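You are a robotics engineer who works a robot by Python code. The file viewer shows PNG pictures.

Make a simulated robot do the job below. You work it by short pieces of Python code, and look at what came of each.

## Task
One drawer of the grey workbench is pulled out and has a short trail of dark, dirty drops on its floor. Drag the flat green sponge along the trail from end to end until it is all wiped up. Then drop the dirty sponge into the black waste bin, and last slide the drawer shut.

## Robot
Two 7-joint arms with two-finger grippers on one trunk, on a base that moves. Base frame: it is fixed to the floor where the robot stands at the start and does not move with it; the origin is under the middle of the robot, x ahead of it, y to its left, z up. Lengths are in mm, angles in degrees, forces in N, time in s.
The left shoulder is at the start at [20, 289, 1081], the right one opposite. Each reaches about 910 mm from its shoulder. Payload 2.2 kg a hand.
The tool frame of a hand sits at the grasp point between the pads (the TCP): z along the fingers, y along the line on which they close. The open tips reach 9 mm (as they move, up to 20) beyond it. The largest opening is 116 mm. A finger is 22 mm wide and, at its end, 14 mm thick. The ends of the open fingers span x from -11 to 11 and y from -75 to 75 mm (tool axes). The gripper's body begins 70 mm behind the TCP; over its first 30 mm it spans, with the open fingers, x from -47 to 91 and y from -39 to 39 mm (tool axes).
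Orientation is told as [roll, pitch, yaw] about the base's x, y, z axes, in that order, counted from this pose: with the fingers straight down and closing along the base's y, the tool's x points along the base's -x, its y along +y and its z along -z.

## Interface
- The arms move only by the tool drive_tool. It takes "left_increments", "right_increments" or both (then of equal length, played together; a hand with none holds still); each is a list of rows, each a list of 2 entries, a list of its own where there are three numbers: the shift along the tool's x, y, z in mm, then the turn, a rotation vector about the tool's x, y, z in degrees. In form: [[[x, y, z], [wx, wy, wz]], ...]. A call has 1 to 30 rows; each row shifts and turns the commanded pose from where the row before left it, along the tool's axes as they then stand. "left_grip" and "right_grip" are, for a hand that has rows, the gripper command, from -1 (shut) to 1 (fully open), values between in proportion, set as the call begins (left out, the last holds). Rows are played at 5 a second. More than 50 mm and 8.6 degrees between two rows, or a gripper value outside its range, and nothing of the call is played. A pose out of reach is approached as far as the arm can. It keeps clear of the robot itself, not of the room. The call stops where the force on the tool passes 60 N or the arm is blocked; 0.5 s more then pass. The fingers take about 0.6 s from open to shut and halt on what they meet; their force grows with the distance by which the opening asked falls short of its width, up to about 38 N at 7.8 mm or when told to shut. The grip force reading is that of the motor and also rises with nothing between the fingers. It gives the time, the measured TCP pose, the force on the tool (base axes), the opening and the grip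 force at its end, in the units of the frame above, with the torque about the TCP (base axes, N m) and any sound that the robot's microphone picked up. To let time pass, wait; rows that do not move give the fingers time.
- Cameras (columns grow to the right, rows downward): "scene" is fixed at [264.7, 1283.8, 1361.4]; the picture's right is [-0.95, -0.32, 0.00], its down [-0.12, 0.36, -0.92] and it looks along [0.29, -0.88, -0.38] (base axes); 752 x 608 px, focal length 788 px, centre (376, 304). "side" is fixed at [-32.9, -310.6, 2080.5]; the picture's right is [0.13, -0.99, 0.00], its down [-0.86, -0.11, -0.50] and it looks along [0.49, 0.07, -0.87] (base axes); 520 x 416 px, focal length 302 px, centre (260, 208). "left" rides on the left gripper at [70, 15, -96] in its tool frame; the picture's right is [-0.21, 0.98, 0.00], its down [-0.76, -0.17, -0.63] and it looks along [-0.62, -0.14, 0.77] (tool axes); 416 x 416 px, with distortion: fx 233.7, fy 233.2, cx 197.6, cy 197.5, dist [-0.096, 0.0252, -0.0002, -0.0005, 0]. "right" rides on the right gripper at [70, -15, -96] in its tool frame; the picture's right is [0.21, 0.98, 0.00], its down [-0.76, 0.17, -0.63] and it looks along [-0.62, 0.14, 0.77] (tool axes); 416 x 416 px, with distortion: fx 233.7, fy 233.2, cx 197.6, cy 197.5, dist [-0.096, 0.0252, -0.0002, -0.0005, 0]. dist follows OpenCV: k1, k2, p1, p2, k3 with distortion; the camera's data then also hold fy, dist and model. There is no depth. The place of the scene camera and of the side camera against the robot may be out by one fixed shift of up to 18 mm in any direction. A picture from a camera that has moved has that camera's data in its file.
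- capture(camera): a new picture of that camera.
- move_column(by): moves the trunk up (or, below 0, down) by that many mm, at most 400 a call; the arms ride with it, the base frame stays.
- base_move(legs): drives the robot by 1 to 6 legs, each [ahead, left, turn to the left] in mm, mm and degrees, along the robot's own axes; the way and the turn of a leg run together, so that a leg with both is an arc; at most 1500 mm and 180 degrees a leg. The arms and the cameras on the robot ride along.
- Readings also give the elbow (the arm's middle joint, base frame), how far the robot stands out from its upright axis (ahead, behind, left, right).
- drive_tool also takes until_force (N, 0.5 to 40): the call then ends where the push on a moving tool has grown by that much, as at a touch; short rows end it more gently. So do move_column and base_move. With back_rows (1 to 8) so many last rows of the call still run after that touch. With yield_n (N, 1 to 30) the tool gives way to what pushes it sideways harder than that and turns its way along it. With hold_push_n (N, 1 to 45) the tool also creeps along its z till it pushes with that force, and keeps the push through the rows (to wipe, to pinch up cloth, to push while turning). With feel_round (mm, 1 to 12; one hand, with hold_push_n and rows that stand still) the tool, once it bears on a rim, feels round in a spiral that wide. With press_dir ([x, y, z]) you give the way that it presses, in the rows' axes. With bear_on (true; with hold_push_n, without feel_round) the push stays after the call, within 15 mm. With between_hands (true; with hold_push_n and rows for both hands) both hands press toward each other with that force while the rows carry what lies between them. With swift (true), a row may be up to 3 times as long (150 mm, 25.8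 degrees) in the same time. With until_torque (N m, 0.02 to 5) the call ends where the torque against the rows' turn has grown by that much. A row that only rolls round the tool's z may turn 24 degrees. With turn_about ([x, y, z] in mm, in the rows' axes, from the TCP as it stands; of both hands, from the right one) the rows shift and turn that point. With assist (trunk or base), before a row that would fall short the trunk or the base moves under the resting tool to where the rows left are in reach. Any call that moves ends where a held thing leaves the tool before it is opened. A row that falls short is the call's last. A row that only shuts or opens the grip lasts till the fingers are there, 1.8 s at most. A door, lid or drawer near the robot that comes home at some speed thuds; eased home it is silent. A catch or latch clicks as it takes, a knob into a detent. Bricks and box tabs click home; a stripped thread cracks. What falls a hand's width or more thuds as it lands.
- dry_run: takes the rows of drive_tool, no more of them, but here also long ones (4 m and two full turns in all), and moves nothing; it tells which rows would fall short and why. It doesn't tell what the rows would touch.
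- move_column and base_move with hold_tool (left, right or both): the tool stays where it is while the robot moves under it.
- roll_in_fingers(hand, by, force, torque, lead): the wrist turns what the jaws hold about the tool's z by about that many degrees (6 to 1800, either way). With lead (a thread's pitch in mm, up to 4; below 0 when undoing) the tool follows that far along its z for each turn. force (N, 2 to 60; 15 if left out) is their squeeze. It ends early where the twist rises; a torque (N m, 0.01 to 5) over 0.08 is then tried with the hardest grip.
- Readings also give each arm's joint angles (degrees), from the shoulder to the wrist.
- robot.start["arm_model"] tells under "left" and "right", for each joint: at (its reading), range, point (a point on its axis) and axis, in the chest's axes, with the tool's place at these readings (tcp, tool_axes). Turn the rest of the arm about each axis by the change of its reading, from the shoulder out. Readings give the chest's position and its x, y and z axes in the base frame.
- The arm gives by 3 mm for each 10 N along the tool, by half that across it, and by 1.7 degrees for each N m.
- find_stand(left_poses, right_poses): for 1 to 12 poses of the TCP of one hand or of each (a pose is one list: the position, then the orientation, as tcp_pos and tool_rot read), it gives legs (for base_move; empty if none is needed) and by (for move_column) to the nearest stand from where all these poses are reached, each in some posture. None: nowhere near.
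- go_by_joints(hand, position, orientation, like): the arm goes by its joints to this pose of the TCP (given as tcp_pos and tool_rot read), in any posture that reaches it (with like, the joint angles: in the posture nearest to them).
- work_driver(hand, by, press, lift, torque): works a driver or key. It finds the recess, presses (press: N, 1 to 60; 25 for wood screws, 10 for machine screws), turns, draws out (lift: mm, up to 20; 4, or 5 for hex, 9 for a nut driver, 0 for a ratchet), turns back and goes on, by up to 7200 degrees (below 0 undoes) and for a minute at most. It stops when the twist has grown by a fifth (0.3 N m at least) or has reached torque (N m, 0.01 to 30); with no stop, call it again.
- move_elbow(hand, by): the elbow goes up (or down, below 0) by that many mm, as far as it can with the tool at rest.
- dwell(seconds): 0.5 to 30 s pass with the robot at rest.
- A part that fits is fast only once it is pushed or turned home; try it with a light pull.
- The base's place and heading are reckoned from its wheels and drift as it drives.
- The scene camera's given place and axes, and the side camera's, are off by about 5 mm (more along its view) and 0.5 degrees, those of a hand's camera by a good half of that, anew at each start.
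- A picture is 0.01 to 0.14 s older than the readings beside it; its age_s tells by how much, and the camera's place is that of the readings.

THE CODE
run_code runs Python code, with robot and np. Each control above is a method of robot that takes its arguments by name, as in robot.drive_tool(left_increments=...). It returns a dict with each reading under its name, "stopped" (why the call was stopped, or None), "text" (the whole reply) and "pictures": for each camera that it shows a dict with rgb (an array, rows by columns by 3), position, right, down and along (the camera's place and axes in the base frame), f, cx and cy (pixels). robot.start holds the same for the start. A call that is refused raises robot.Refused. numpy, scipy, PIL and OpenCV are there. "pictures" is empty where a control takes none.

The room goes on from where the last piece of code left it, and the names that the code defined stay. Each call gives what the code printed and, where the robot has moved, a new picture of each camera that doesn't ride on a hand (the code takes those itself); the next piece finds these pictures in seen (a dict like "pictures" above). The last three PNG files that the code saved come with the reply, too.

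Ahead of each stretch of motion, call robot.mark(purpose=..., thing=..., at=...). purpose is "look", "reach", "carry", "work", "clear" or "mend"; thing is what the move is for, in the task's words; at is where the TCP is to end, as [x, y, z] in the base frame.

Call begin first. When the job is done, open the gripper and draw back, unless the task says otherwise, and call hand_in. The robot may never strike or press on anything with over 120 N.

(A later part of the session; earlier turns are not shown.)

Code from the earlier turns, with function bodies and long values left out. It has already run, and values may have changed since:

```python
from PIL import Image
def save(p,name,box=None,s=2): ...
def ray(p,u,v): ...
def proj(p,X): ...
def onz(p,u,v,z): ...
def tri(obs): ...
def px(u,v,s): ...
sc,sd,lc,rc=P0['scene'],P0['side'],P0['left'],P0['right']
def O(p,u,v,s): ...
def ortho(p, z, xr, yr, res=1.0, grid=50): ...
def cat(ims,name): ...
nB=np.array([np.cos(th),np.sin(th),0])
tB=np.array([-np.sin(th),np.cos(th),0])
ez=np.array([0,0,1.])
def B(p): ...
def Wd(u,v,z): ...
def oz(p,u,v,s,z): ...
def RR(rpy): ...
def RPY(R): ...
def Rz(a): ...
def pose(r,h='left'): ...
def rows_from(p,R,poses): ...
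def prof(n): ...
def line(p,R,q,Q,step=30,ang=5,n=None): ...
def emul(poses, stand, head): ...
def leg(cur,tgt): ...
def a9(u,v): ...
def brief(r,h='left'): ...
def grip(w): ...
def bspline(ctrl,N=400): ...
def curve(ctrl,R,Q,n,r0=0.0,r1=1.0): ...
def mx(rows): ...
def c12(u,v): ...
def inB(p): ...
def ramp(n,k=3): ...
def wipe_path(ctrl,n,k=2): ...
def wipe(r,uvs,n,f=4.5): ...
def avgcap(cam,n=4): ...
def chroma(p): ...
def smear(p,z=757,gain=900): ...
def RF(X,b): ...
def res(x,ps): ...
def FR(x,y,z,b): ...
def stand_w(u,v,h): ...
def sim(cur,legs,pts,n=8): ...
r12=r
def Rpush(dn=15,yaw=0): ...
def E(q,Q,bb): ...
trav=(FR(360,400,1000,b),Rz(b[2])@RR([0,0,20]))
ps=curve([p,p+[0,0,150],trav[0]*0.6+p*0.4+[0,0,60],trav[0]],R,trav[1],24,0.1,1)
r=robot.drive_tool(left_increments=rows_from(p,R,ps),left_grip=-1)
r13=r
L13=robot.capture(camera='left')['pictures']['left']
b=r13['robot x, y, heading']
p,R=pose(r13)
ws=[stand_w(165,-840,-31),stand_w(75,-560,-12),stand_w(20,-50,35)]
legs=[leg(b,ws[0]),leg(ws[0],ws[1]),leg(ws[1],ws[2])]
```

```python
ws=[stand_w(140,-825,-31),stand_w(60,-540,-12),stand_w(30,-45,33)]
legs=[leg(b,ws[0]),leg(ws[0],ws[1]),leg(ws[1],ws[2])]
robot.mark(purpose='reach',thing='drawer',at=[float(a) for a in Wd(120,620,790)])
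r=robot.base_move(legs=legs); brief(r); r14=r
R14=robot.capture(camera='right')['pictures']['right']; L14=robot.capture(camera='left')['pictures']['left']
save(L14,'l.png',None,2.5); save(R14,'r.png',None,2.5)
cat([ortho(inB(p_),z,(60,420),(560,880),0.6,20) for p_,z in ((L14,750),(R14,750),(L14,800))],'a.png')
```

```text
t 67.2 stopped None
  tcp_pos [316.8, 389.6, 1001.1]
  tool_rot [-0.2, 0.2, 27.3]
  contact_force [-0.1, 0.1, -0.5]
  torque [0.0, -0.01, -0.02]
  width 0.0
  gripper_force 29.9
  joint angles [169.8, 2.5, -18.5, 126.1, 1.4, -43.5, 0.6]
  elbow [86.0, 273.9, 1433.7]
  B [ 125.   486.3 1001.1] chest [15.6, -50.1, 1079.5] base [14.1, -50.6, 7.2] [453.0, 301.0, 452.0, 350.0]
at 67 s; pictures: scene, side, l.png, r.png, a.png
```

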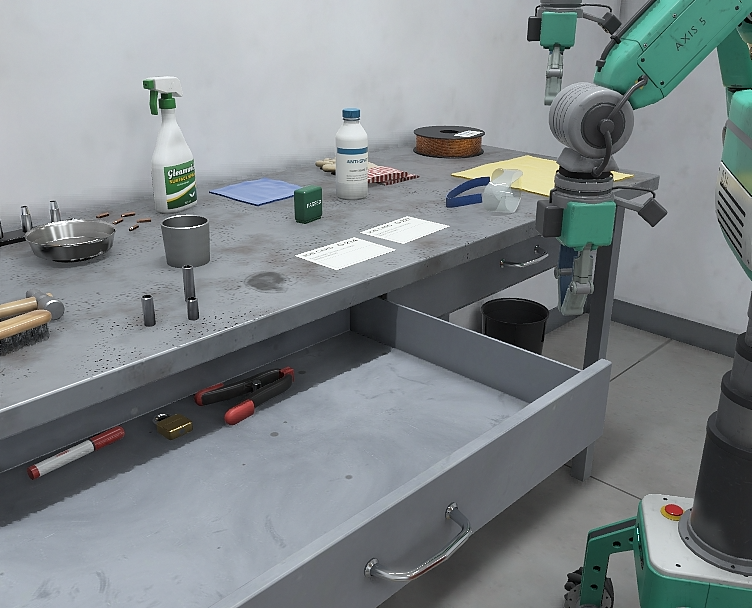

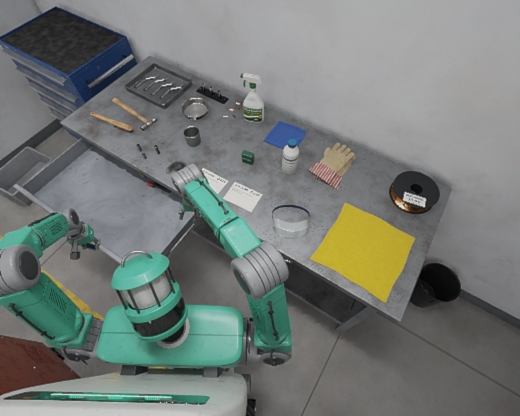

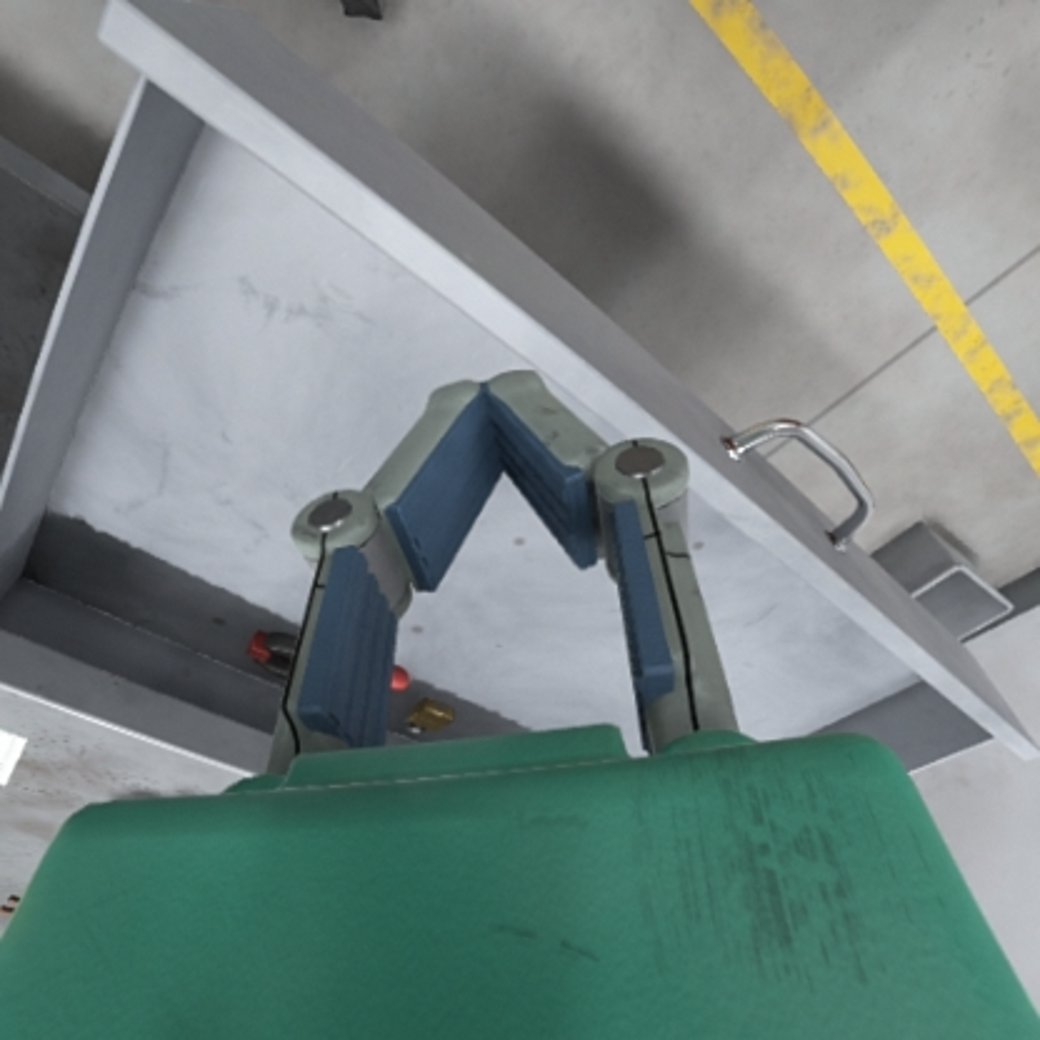

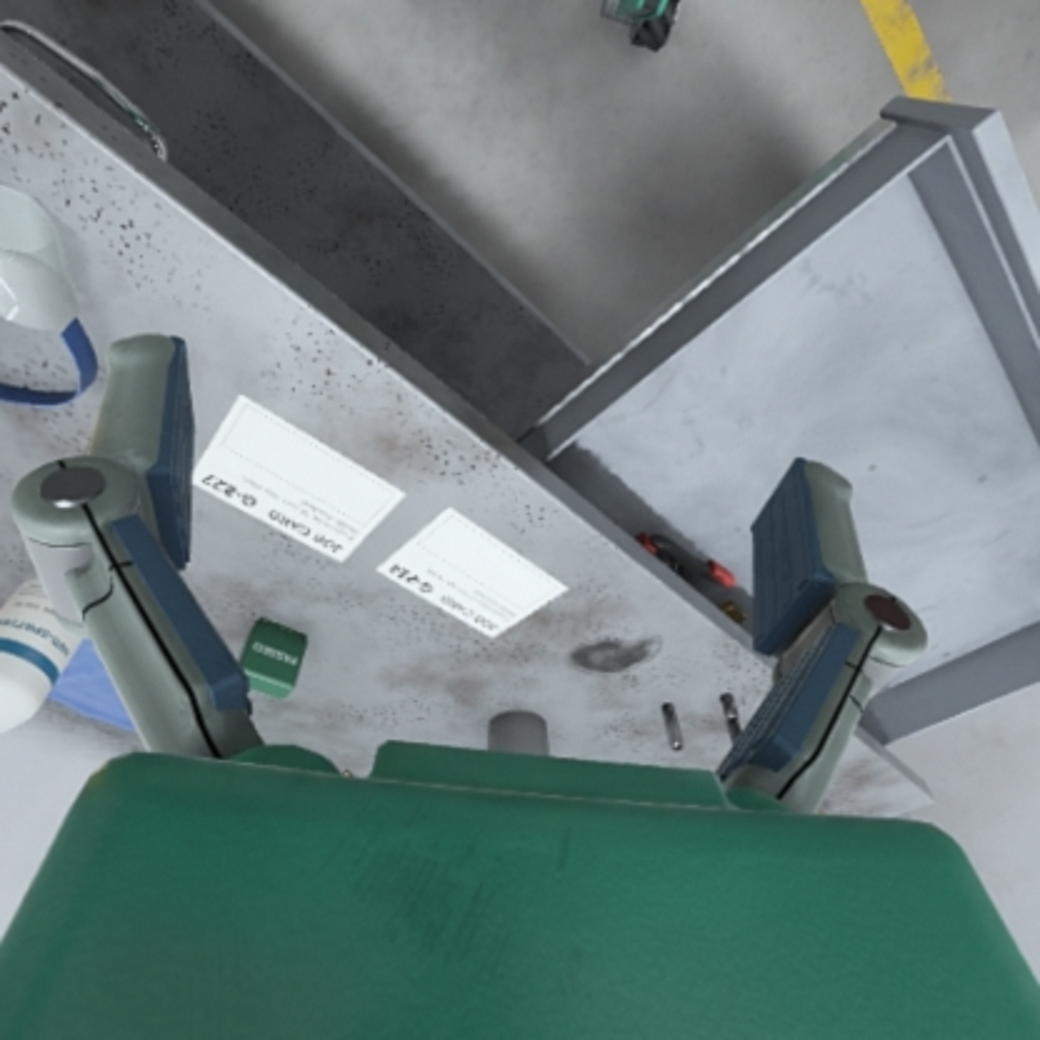

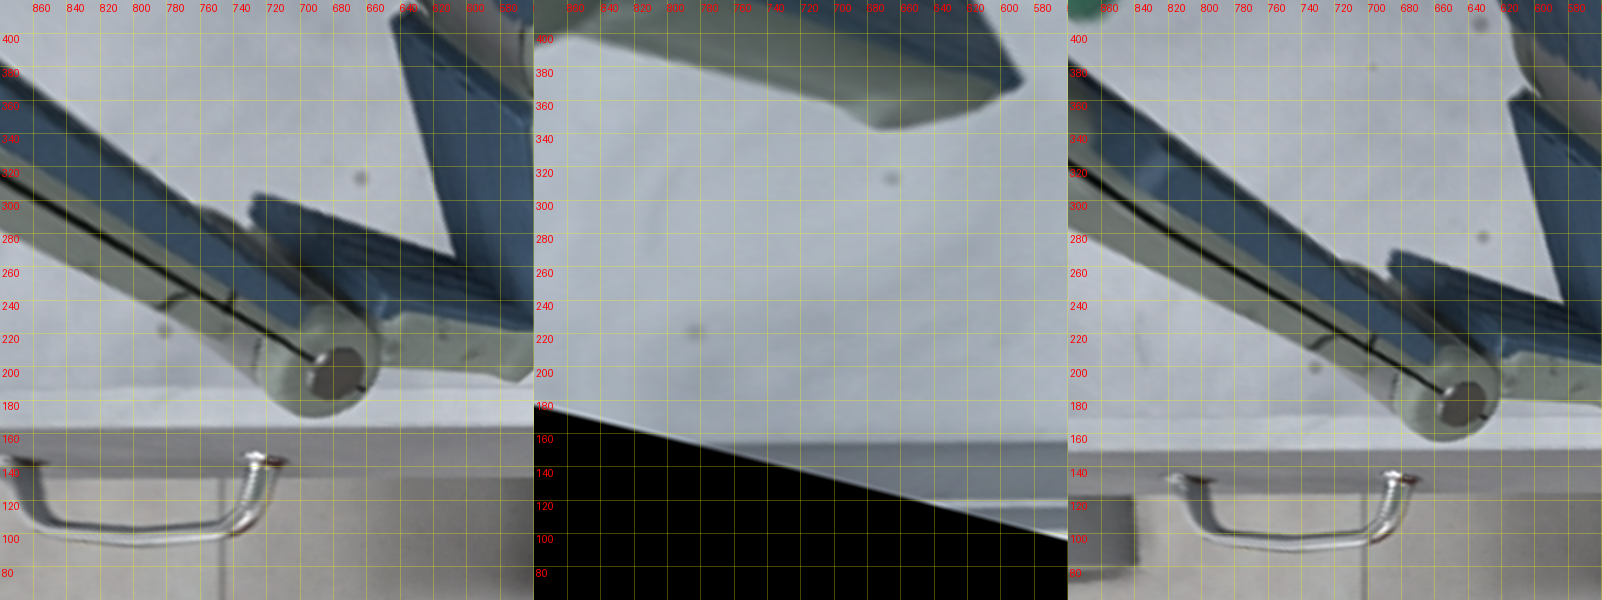

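```python
b=r14['robot x, y, heading']; p,R=pose(r14)
print('bench edge',B(oz(R14,0,63,2.5,900)),B(oz(R14,530,476,2.5,900)),B(oz(R14,745,650,2.5,900)))
print('side wall top',B(oz(L14,143,77,2.5,835)),B(oz(L14,3,490,2.5,835)),B(oz(R14,948,140,2.5,835)),B(oz(R14,548,461,2.5,835)))
Rp=Rpush(15,8)
ps=curve([p,Wd(75,570,930),Wd(45,612,800),Wd(100,612,790)],R,Rp,18,0,0.9)
rows=rows_from(p,R,ps); print(mx(rows)); print(np.array([B(q+20*Q[:,2]) for q,Q in ps]))
tg=ps+[(Wd(u,612,790),Rp) for u in np.linspace(130,555,12)]
d=robot.dry_run(left_increments=rows_from(p,R,tg)); print(d['text'])
if 'every row' in d['text']:
    robot.mark(purpose='reach',thing='drawer',at=[float(a) for a in ps[-1][0]])
    r=robot.drive_tool(left_increments=rows); brief(r); r15=r
    L15=robot.capture(camera='left')['pictures']['left']; save(L15,'l.png',None,2)
```

```text
bench edge [ 529.4 -110.4  900. ] [525.5 302.9 900. ] [525.8 642.7 900. ]
side wall top [161.5 338.7 835. ] [424.  339.7 835. ] [155.8 337.  835. ] [533.9 339.8 835. ]
(np.float64(23.887957570716054), np.float64(8.36940738033262))
[[123.1 490.8 977.4]
 [120.8 496.1 973. ]
 [118.  502.7 967.2]
 [114.6 511.  959.5]
 [110.4 520.9 949.4]
 [105.8 532.4 936.9]
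 [101.  544.7 922.1]
 [ 96.3 557.3 905.2]
 [ 92.3 569.4 887. ]
 [ 89.3 580.6 868.3]
 [ 87.7 590.3 849.9]
 [ 87.9 598.4 832.8]
 [ 90.2 604.6 817.8]
 [ 94.5 609.1 805.5]
 [100.3 612.  796.2]
 [106.8 613.8 789.9]
 [113.2 614.5 786.5]
 [119.1 614.7 784.8]]
every row is in reach
t 72.1 stopped None
  tcp_pos [343.2, 512.7, 790.5]
  tool_rot [0.8, -74.9, -17.6]
  contact_force [0.2, -0.3, 0.6]
  torque [0.01, 0.01, 0.0]
  width 0.0
  gripper_force 29.6
  joint angles [103.9, 26.5, -38.8, 113.9, 118.7, -107.0, -172.6]
  elbow [284.5, 452.7, 1133.8]
  B [ 97.6 609.2 790.5] chest [15.2, -49.7, 1080.7] base [14.2, -51.1, 7.2] [454.0, 302.0, 661.0, 349.0]
  * left joints allow a turn about the tool's z of: [0.0, -350.0]
at 72 s; pictures: scene, side, l.png
```

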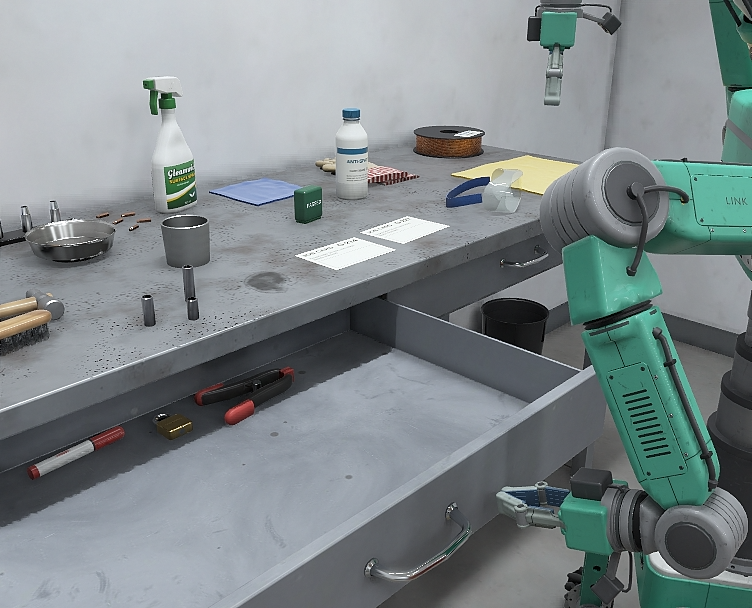

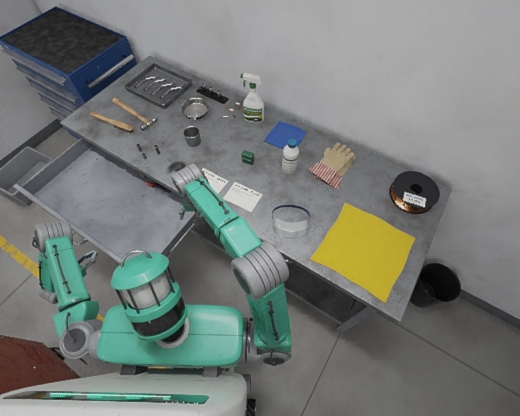

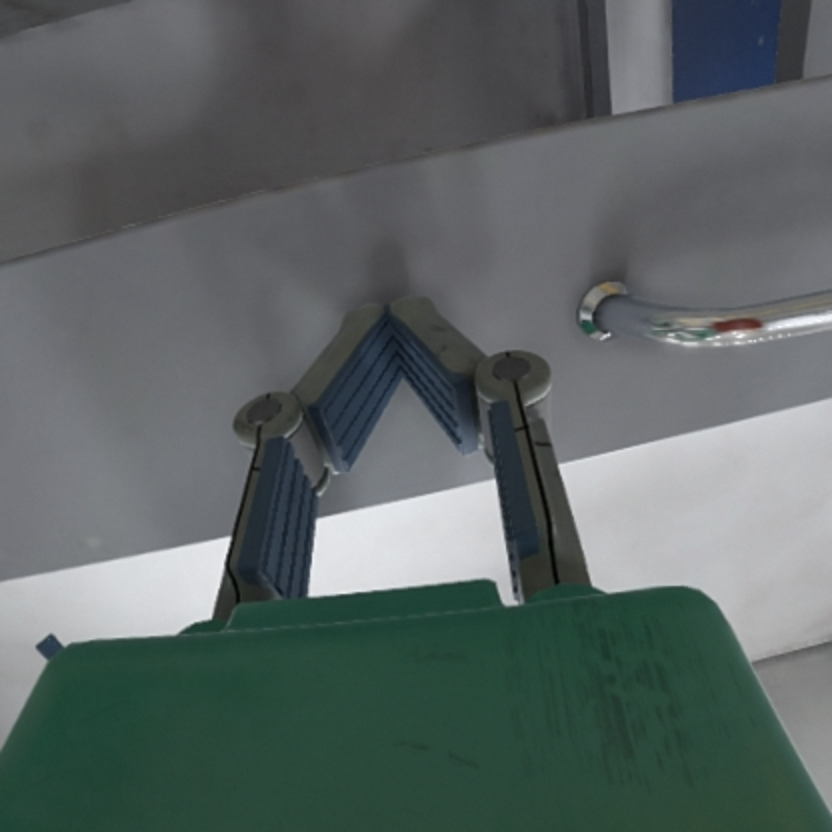

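```python
p,R=pose(r15)
w=np.r_[4,5,6,7,9,11,13,15,np.full(16,17.8),15,13,11,9,7,5]; print(w.sum(),len(w))
ps=[(p+nB*s,R) for s in np.cumsum(w)]
rows=rows_from(p,R,ps)
d=robot.dry_run(left_increments=rows); print(d['text'])
d2=robot.dry_run(left_increments=rows_from(p,R,ps[1::2]+[(p+nB*s,R) for s in (425,445,465)])); print(d2['text'])
if 'every row' in d['text'] and 'every row' in d2['text']:
    robot.mark(purpose='work',thing='drawer',at=[float(a) for a in Wd(545,609,790)])
    r=robot.drive_tool(left_increments=rows); brief(r); r16=r
    L16=robot.capture(camera='left')['pictures']['left']; save(L16,'l.png',None,2)
```

```text
414.79999999999995 30
every row is in reach
every row is in reach
t 78.4 stopped None
  tcp_pos [720.0, 342.8, 791.4]
  tool_rot [0.3, -75.1, -16.9]
  contact_force [-3.3, 0.9, 0.7]
  torque [0.02, -0.02, 0.01]
  width 0.0
  gripper_force 29.6
  joint angles [101.3, 2.1, -13.0, 73.3, 143.5, -57.4, -152.7]
  elbow [355.2, 302.1, 1124.4]
  B [510.9 612.3 791.4] chest [15.7, -50.8, 1081.7] base [14.2, -51.1, 7.2] [775.0, 301.0, 450.0, 350.0]
  * left joints allow a turn about the tool's z of: [40.0, -360.0]
at 78 s; pictures: scene, side, l.png
```

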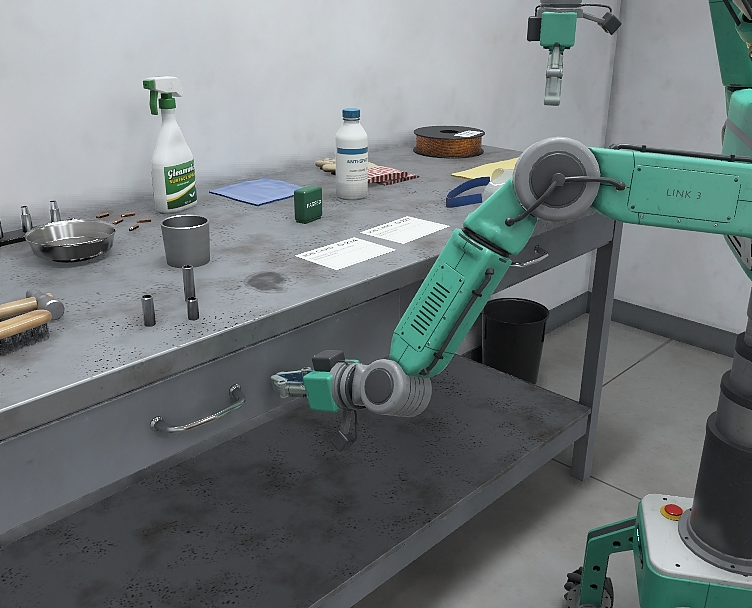

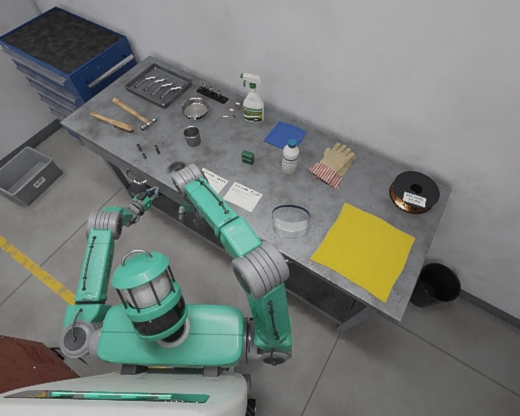

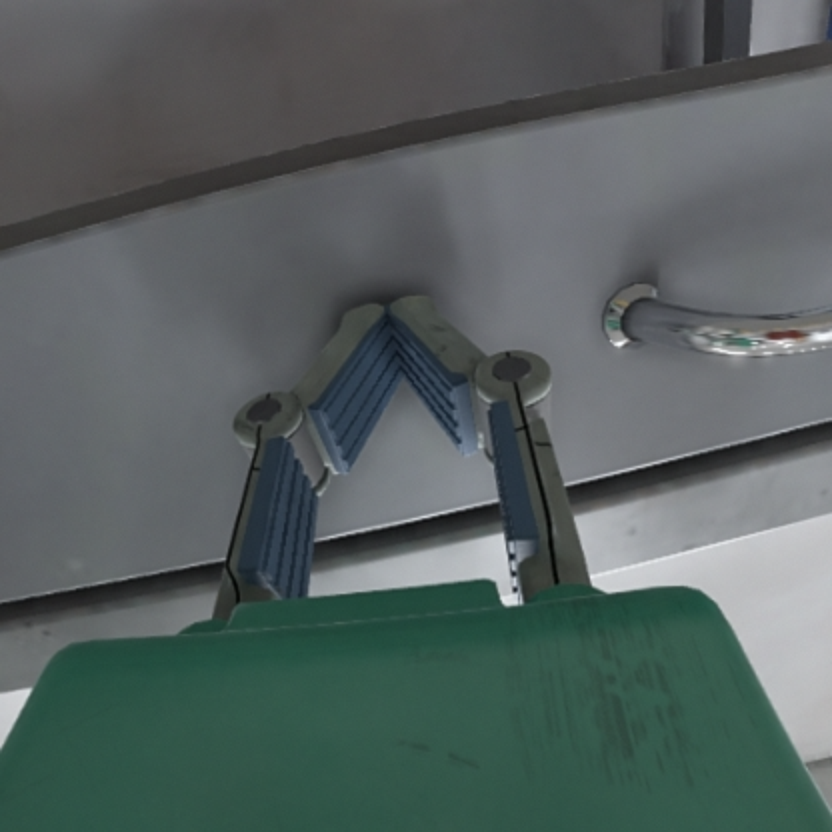

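```python
p,R=pose(r16)
ps=[(p+nB*3*(i+1),R) for i in range(17)]
robot.mark(purpose='work',thing='drawer',at=[float(a) for a in Wd(545,612,791)])
r=robot.drive_tool(left_increments=rows_from(p,R,ps),until_force=11); brief(r); r17=r
L17=robot.capture(camera='left')['pictures']['left']; save(L17,'l.png',None,2)
s17=robot.capture(camera='scene')['pictures']['scene']; save(s17,'a.png',(120,220,620,480),3)
R17=robot.capture(camera='right')['pictures']['right']; save(R17,'r.png',None,2.5)
```

```text
t 82.3 stopped None
  tcp_pos [765.9, 322.3, 790.4]
  tool_rot [0.7, -75.1, -17.3]
  contact_force [-6.8, 2.1, 1.3]
  torque [-0.02, -0.07, -0.07]
  width 0.0
  gripper_force 29.7
  joint angles [96.9, 0.7, -11.9, 60.6, 142.4, -49.5, -148.1]
  elbow [357.2, 289.3, 1094.4]
  B [561.1 612.9 790.4] chest [15.0, -50.9, 1081.8] base [14.1, -51.0, 7.2] [818.0, 301.0, 425.0, 351.0]
  * left joints allow a turn about the tool's z of: [50.0, -360.0]
  * heard: click
at 82 s; pictures: scene, side, l.png, a.png, r.png
```

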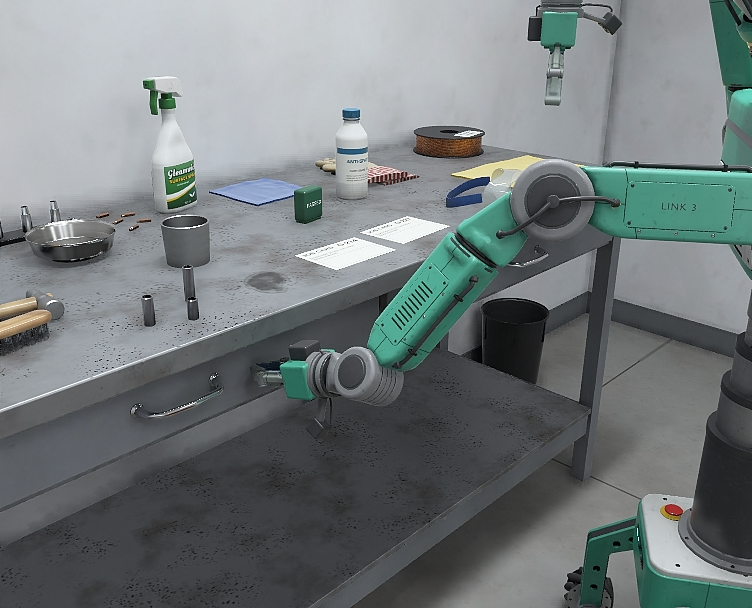

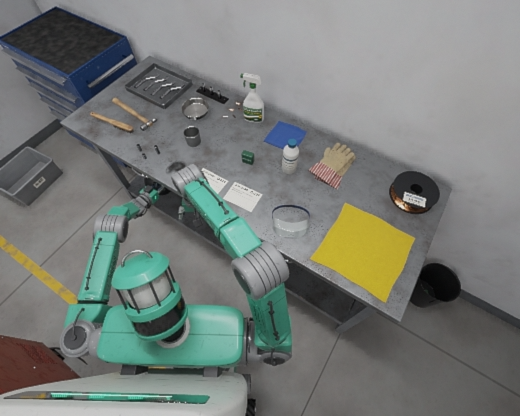

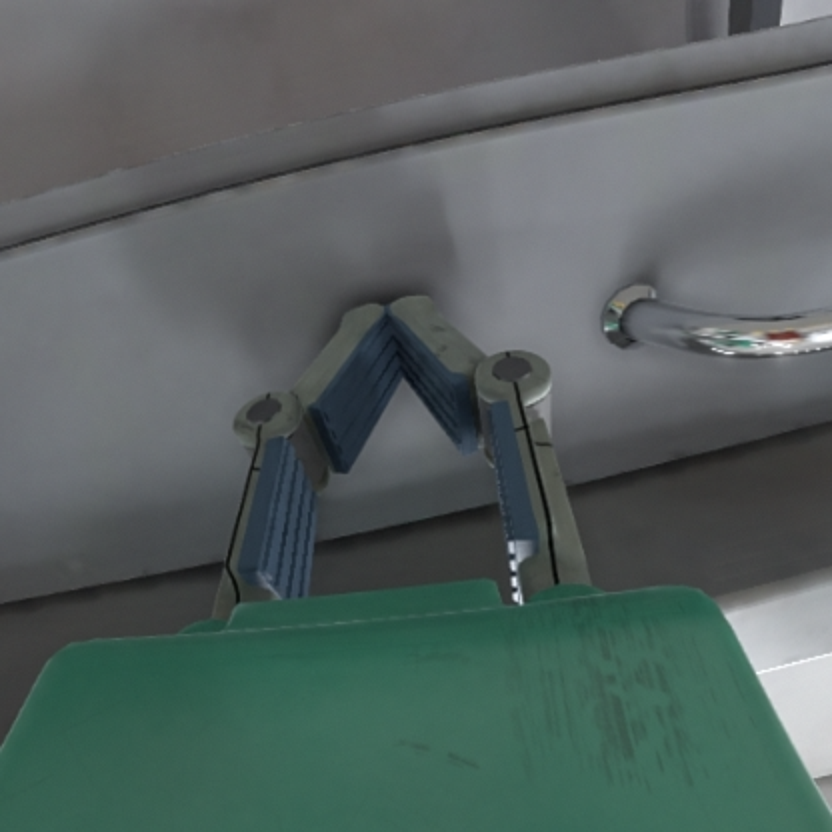

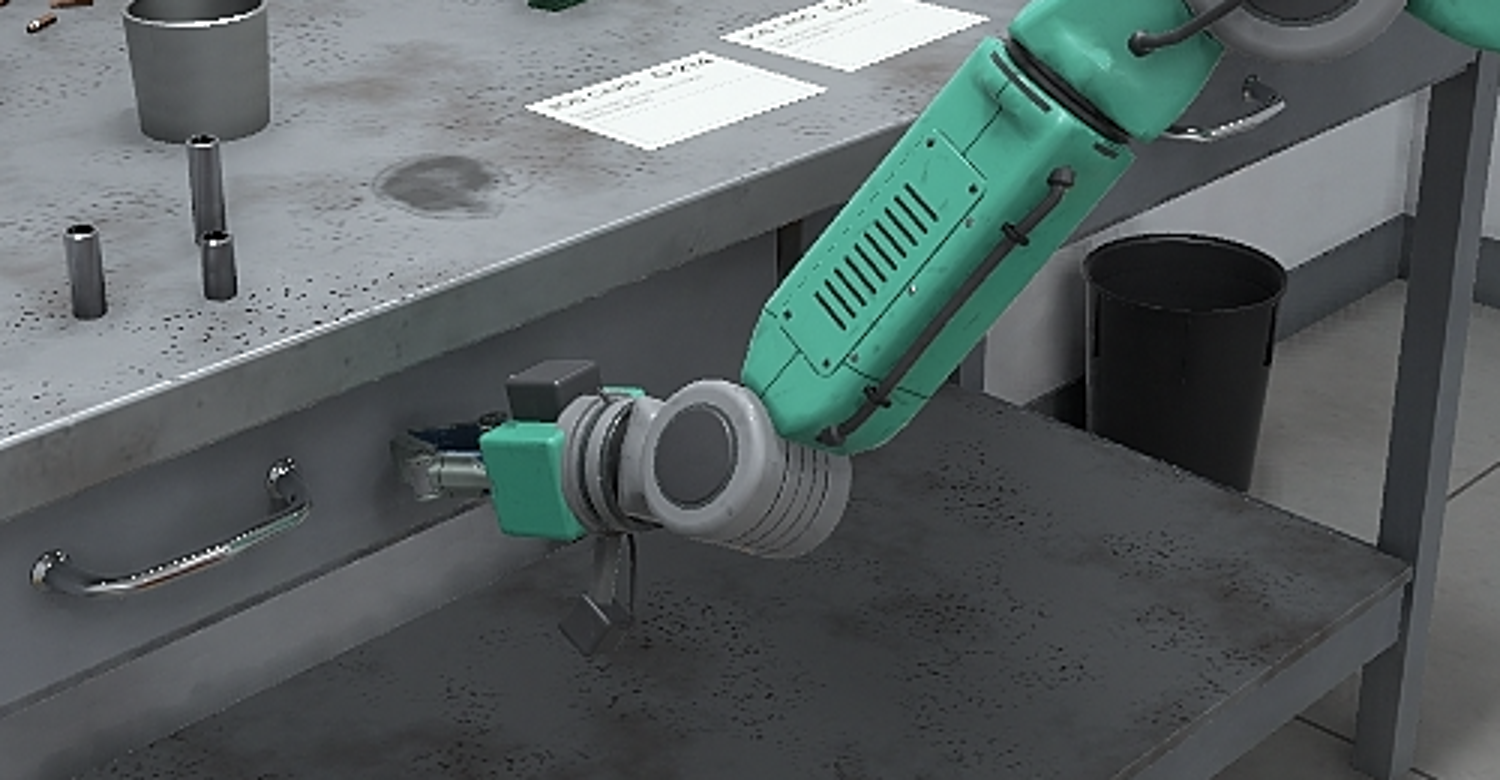

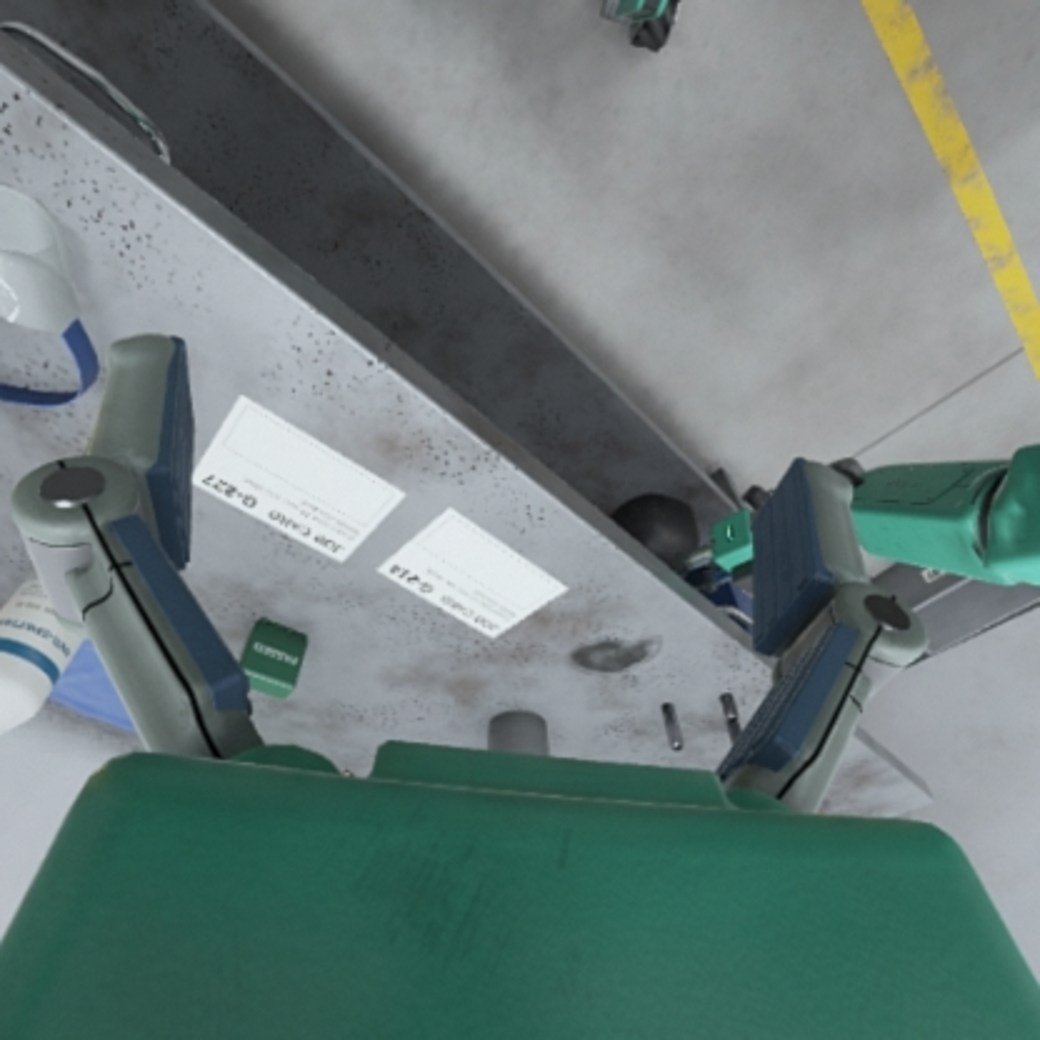

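```python
print('posts',B(onz(s17,134.5,409.5,805)),B(onz(s17,212.8,376.8,805)),'other',B(oz(sc,1007,526,2,805)),B(oz(sc,1076,500,2,805)))
p,R=pose(r17)
ps=[(p+nB*1.5*(i+1),R) for i in range(7)]
r=robot.drive_tool(left_increments=rows_from(p,R,ps),until_force=7); brief(r); r18=r
L18=robot.capture(camera='left')['pictures']['left']; save(L18,'l.png',None,2)
```

```text
posts [605.3 810.3 805. ] [606.  677.4 805. ] other [584.5 -50.  805. ] [ 578.6 -173.6  805. ]
t 83.5 stopped stopped in row 4 (left hand): the force on the tool changed by as much as was asked; the commanded pose now lies on the row's line, as far along as the tool got
  tcp_pos [765.9, 323.9, 789.4]
  tool_rot [0.7, -75.1, -17.3]
  contact_force [-4.5, 1.2, 1.1]
  torque [-0.02, -0.13, -0.04]
  width 0.0
  gripper_force 30.2
  joint angles [96.7, 0.8, -11.8, 60.5, 142.3, -49.5, -148.1]
  elbow [358.8, 292.8, 1093.0]
  B [560.5 614.3 789.4] chest [15.2, -51.1, 1081.7] base [12.7, -50.2, 6.9] [818.0, 301.0, 426.0, 351.0]
  * left joints allow a turn about the tool's z of: [50.0, -360.0]
  * stopped in row 4 (left hand): the force on the tool changed by as much as was asked; the commanded pose now lies on the row's line, as far along as the tool got
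at 84 s; pictures: scene, side, l.png
```

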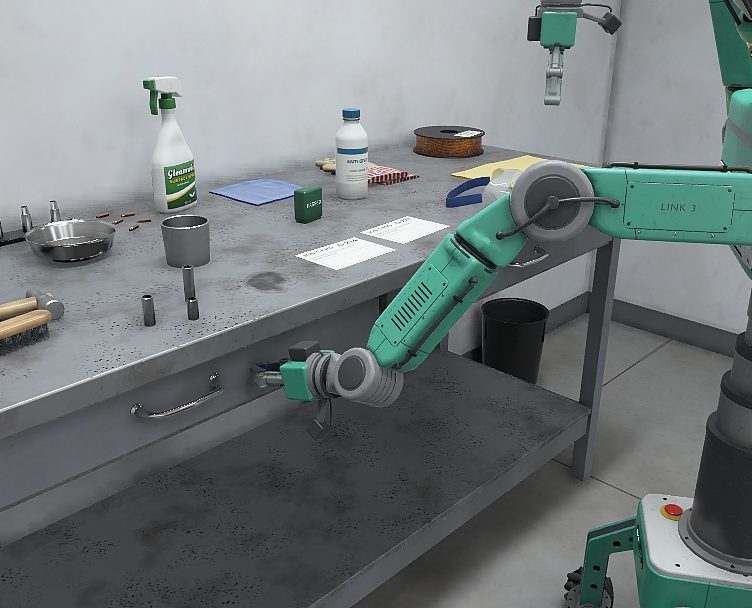

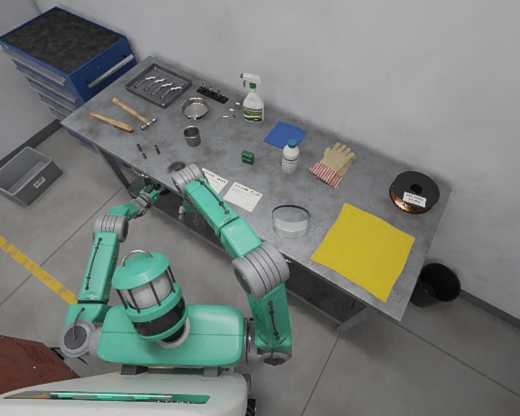

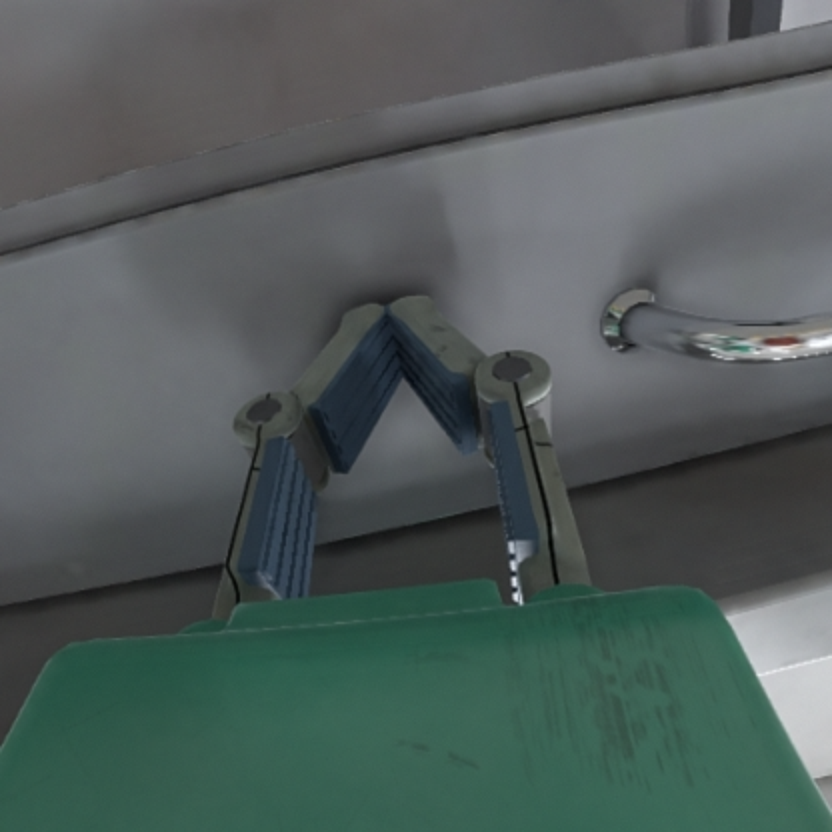

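```python
p,R=pose(r18)
q=p-200*nB-55*tB+20*ez
ss=np.cumsum([18,28,34,36,34,28,20,10]); ss=ss/ss[-1]
rows=rows_from(p,R,[(p+(q-p)*s,R) for s in ss])
d=robot.dry_run(left_increments=rows); print(d['text'])
if 'every row' in d['text']:
    robot.mark(purpose='clear',thing='drawer',at=[float(a) for a in q])
    r=robot.drive_tool(left_increments=rows,left_grip=grip(98)); brief(r); r19=r
    L19=robot.capture(camera='left')['pictures']['left']; save(L19,'l.png',None,2)
    s19=robot.capture(camera='scene')['pictures']['scene']; save(s19,'a.png',(120,220,620,480),3)
    df=np.abs(np.asarray(s19['rgb'],float)-np.asarray(sc['rgb'],float)).max(2)
    Image.fromarray(np.clip(df*3,0,255).astype(np.uint8)).save('d.png')
```

```text
every row is in reach
t 85.6 stopped None
  tcp_pos [562.4, 355.4, 812.0]
  tool_rot [-0.4, -74.9, -16.5]
  contact_force [-0.8, 0.1, -0.6]
  torque [-0.04, -0.01, -0.04]
  width 96.1
  gripper_force 0.0
  joint angles [112.5, 5.3, -16.5, 108.2, 142.3, -79.0, -166.2]
  elbow [334.6, 320.0, 1192.6]
  B [362.4 557.9 812. ] chest [16.2, -49.3, 1081.3] base [12.6, -50.1, 7.0] [636.0, 301.0, 480.0, 351.0]
  * left joints allow a turn about the tool's z of: [30.0, -360.0]
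at 86 s; pictures: scene, side, l.png, a.png, d.png
```

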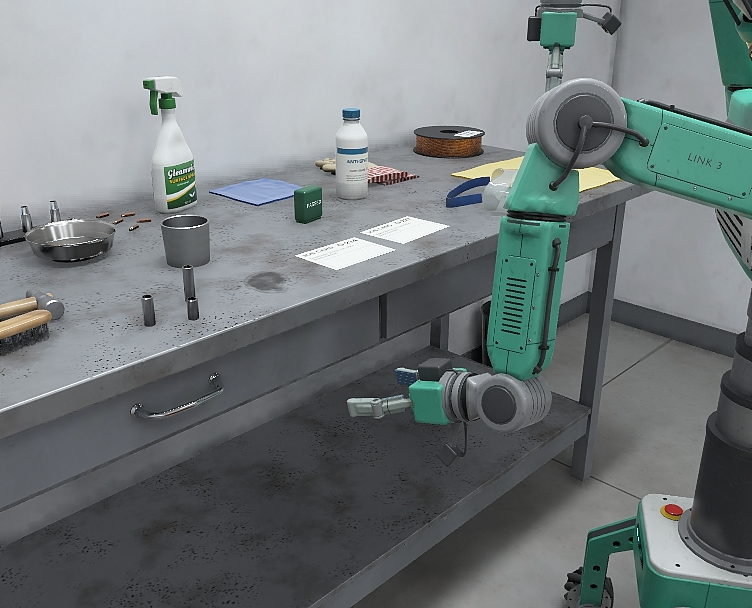

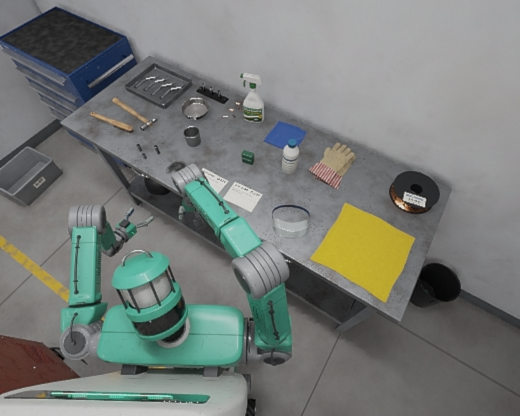

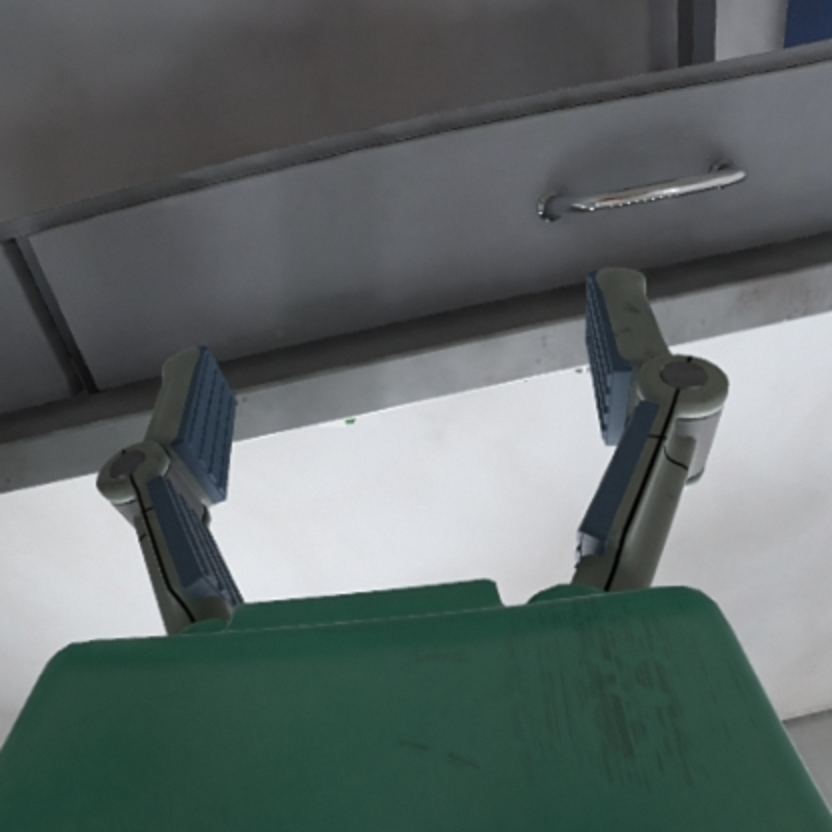

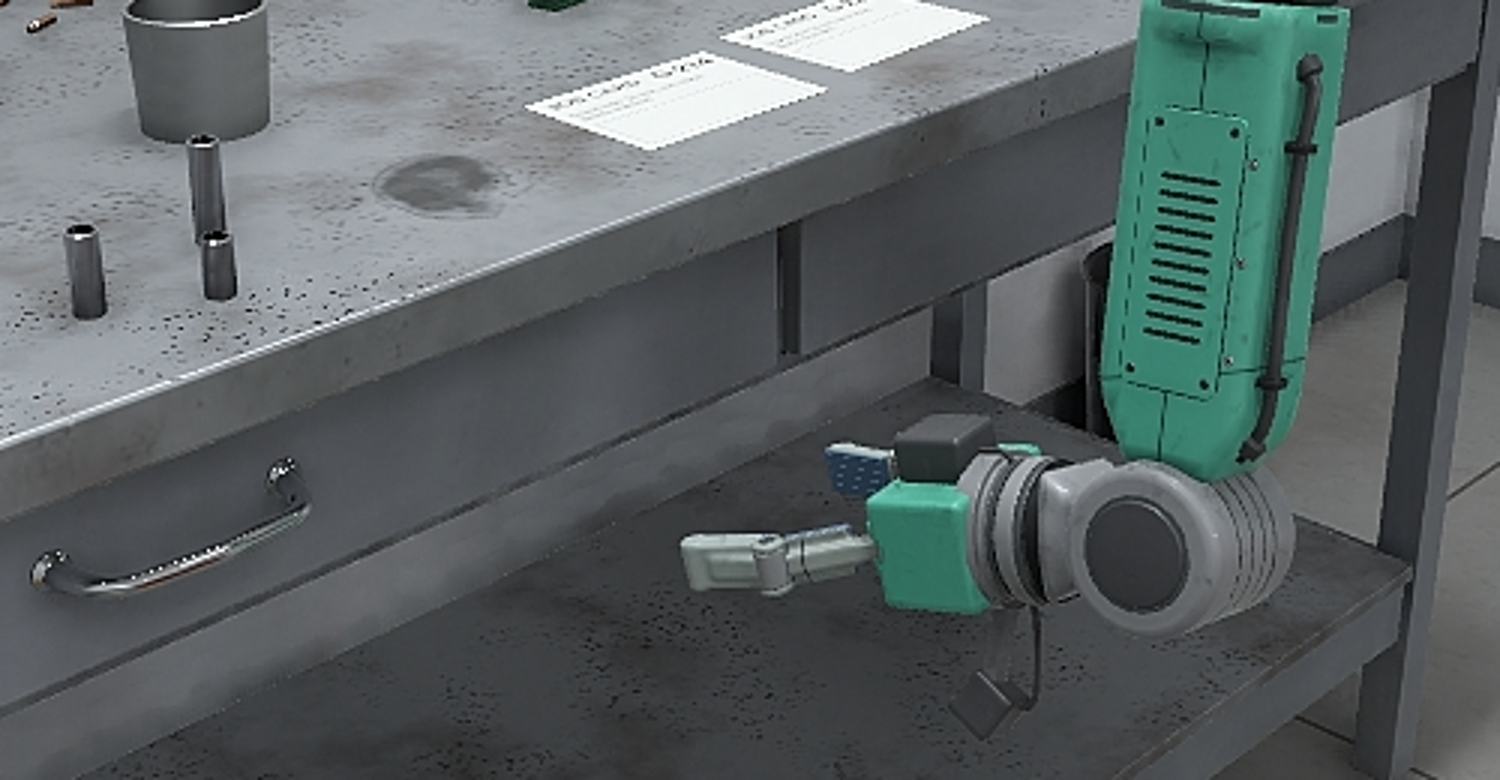

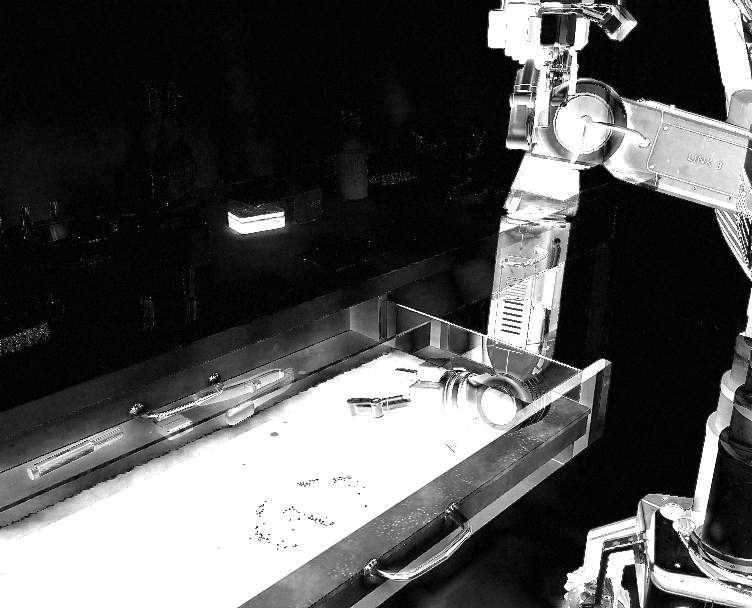

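Request:
hand_in()

```text
Handed in.
```

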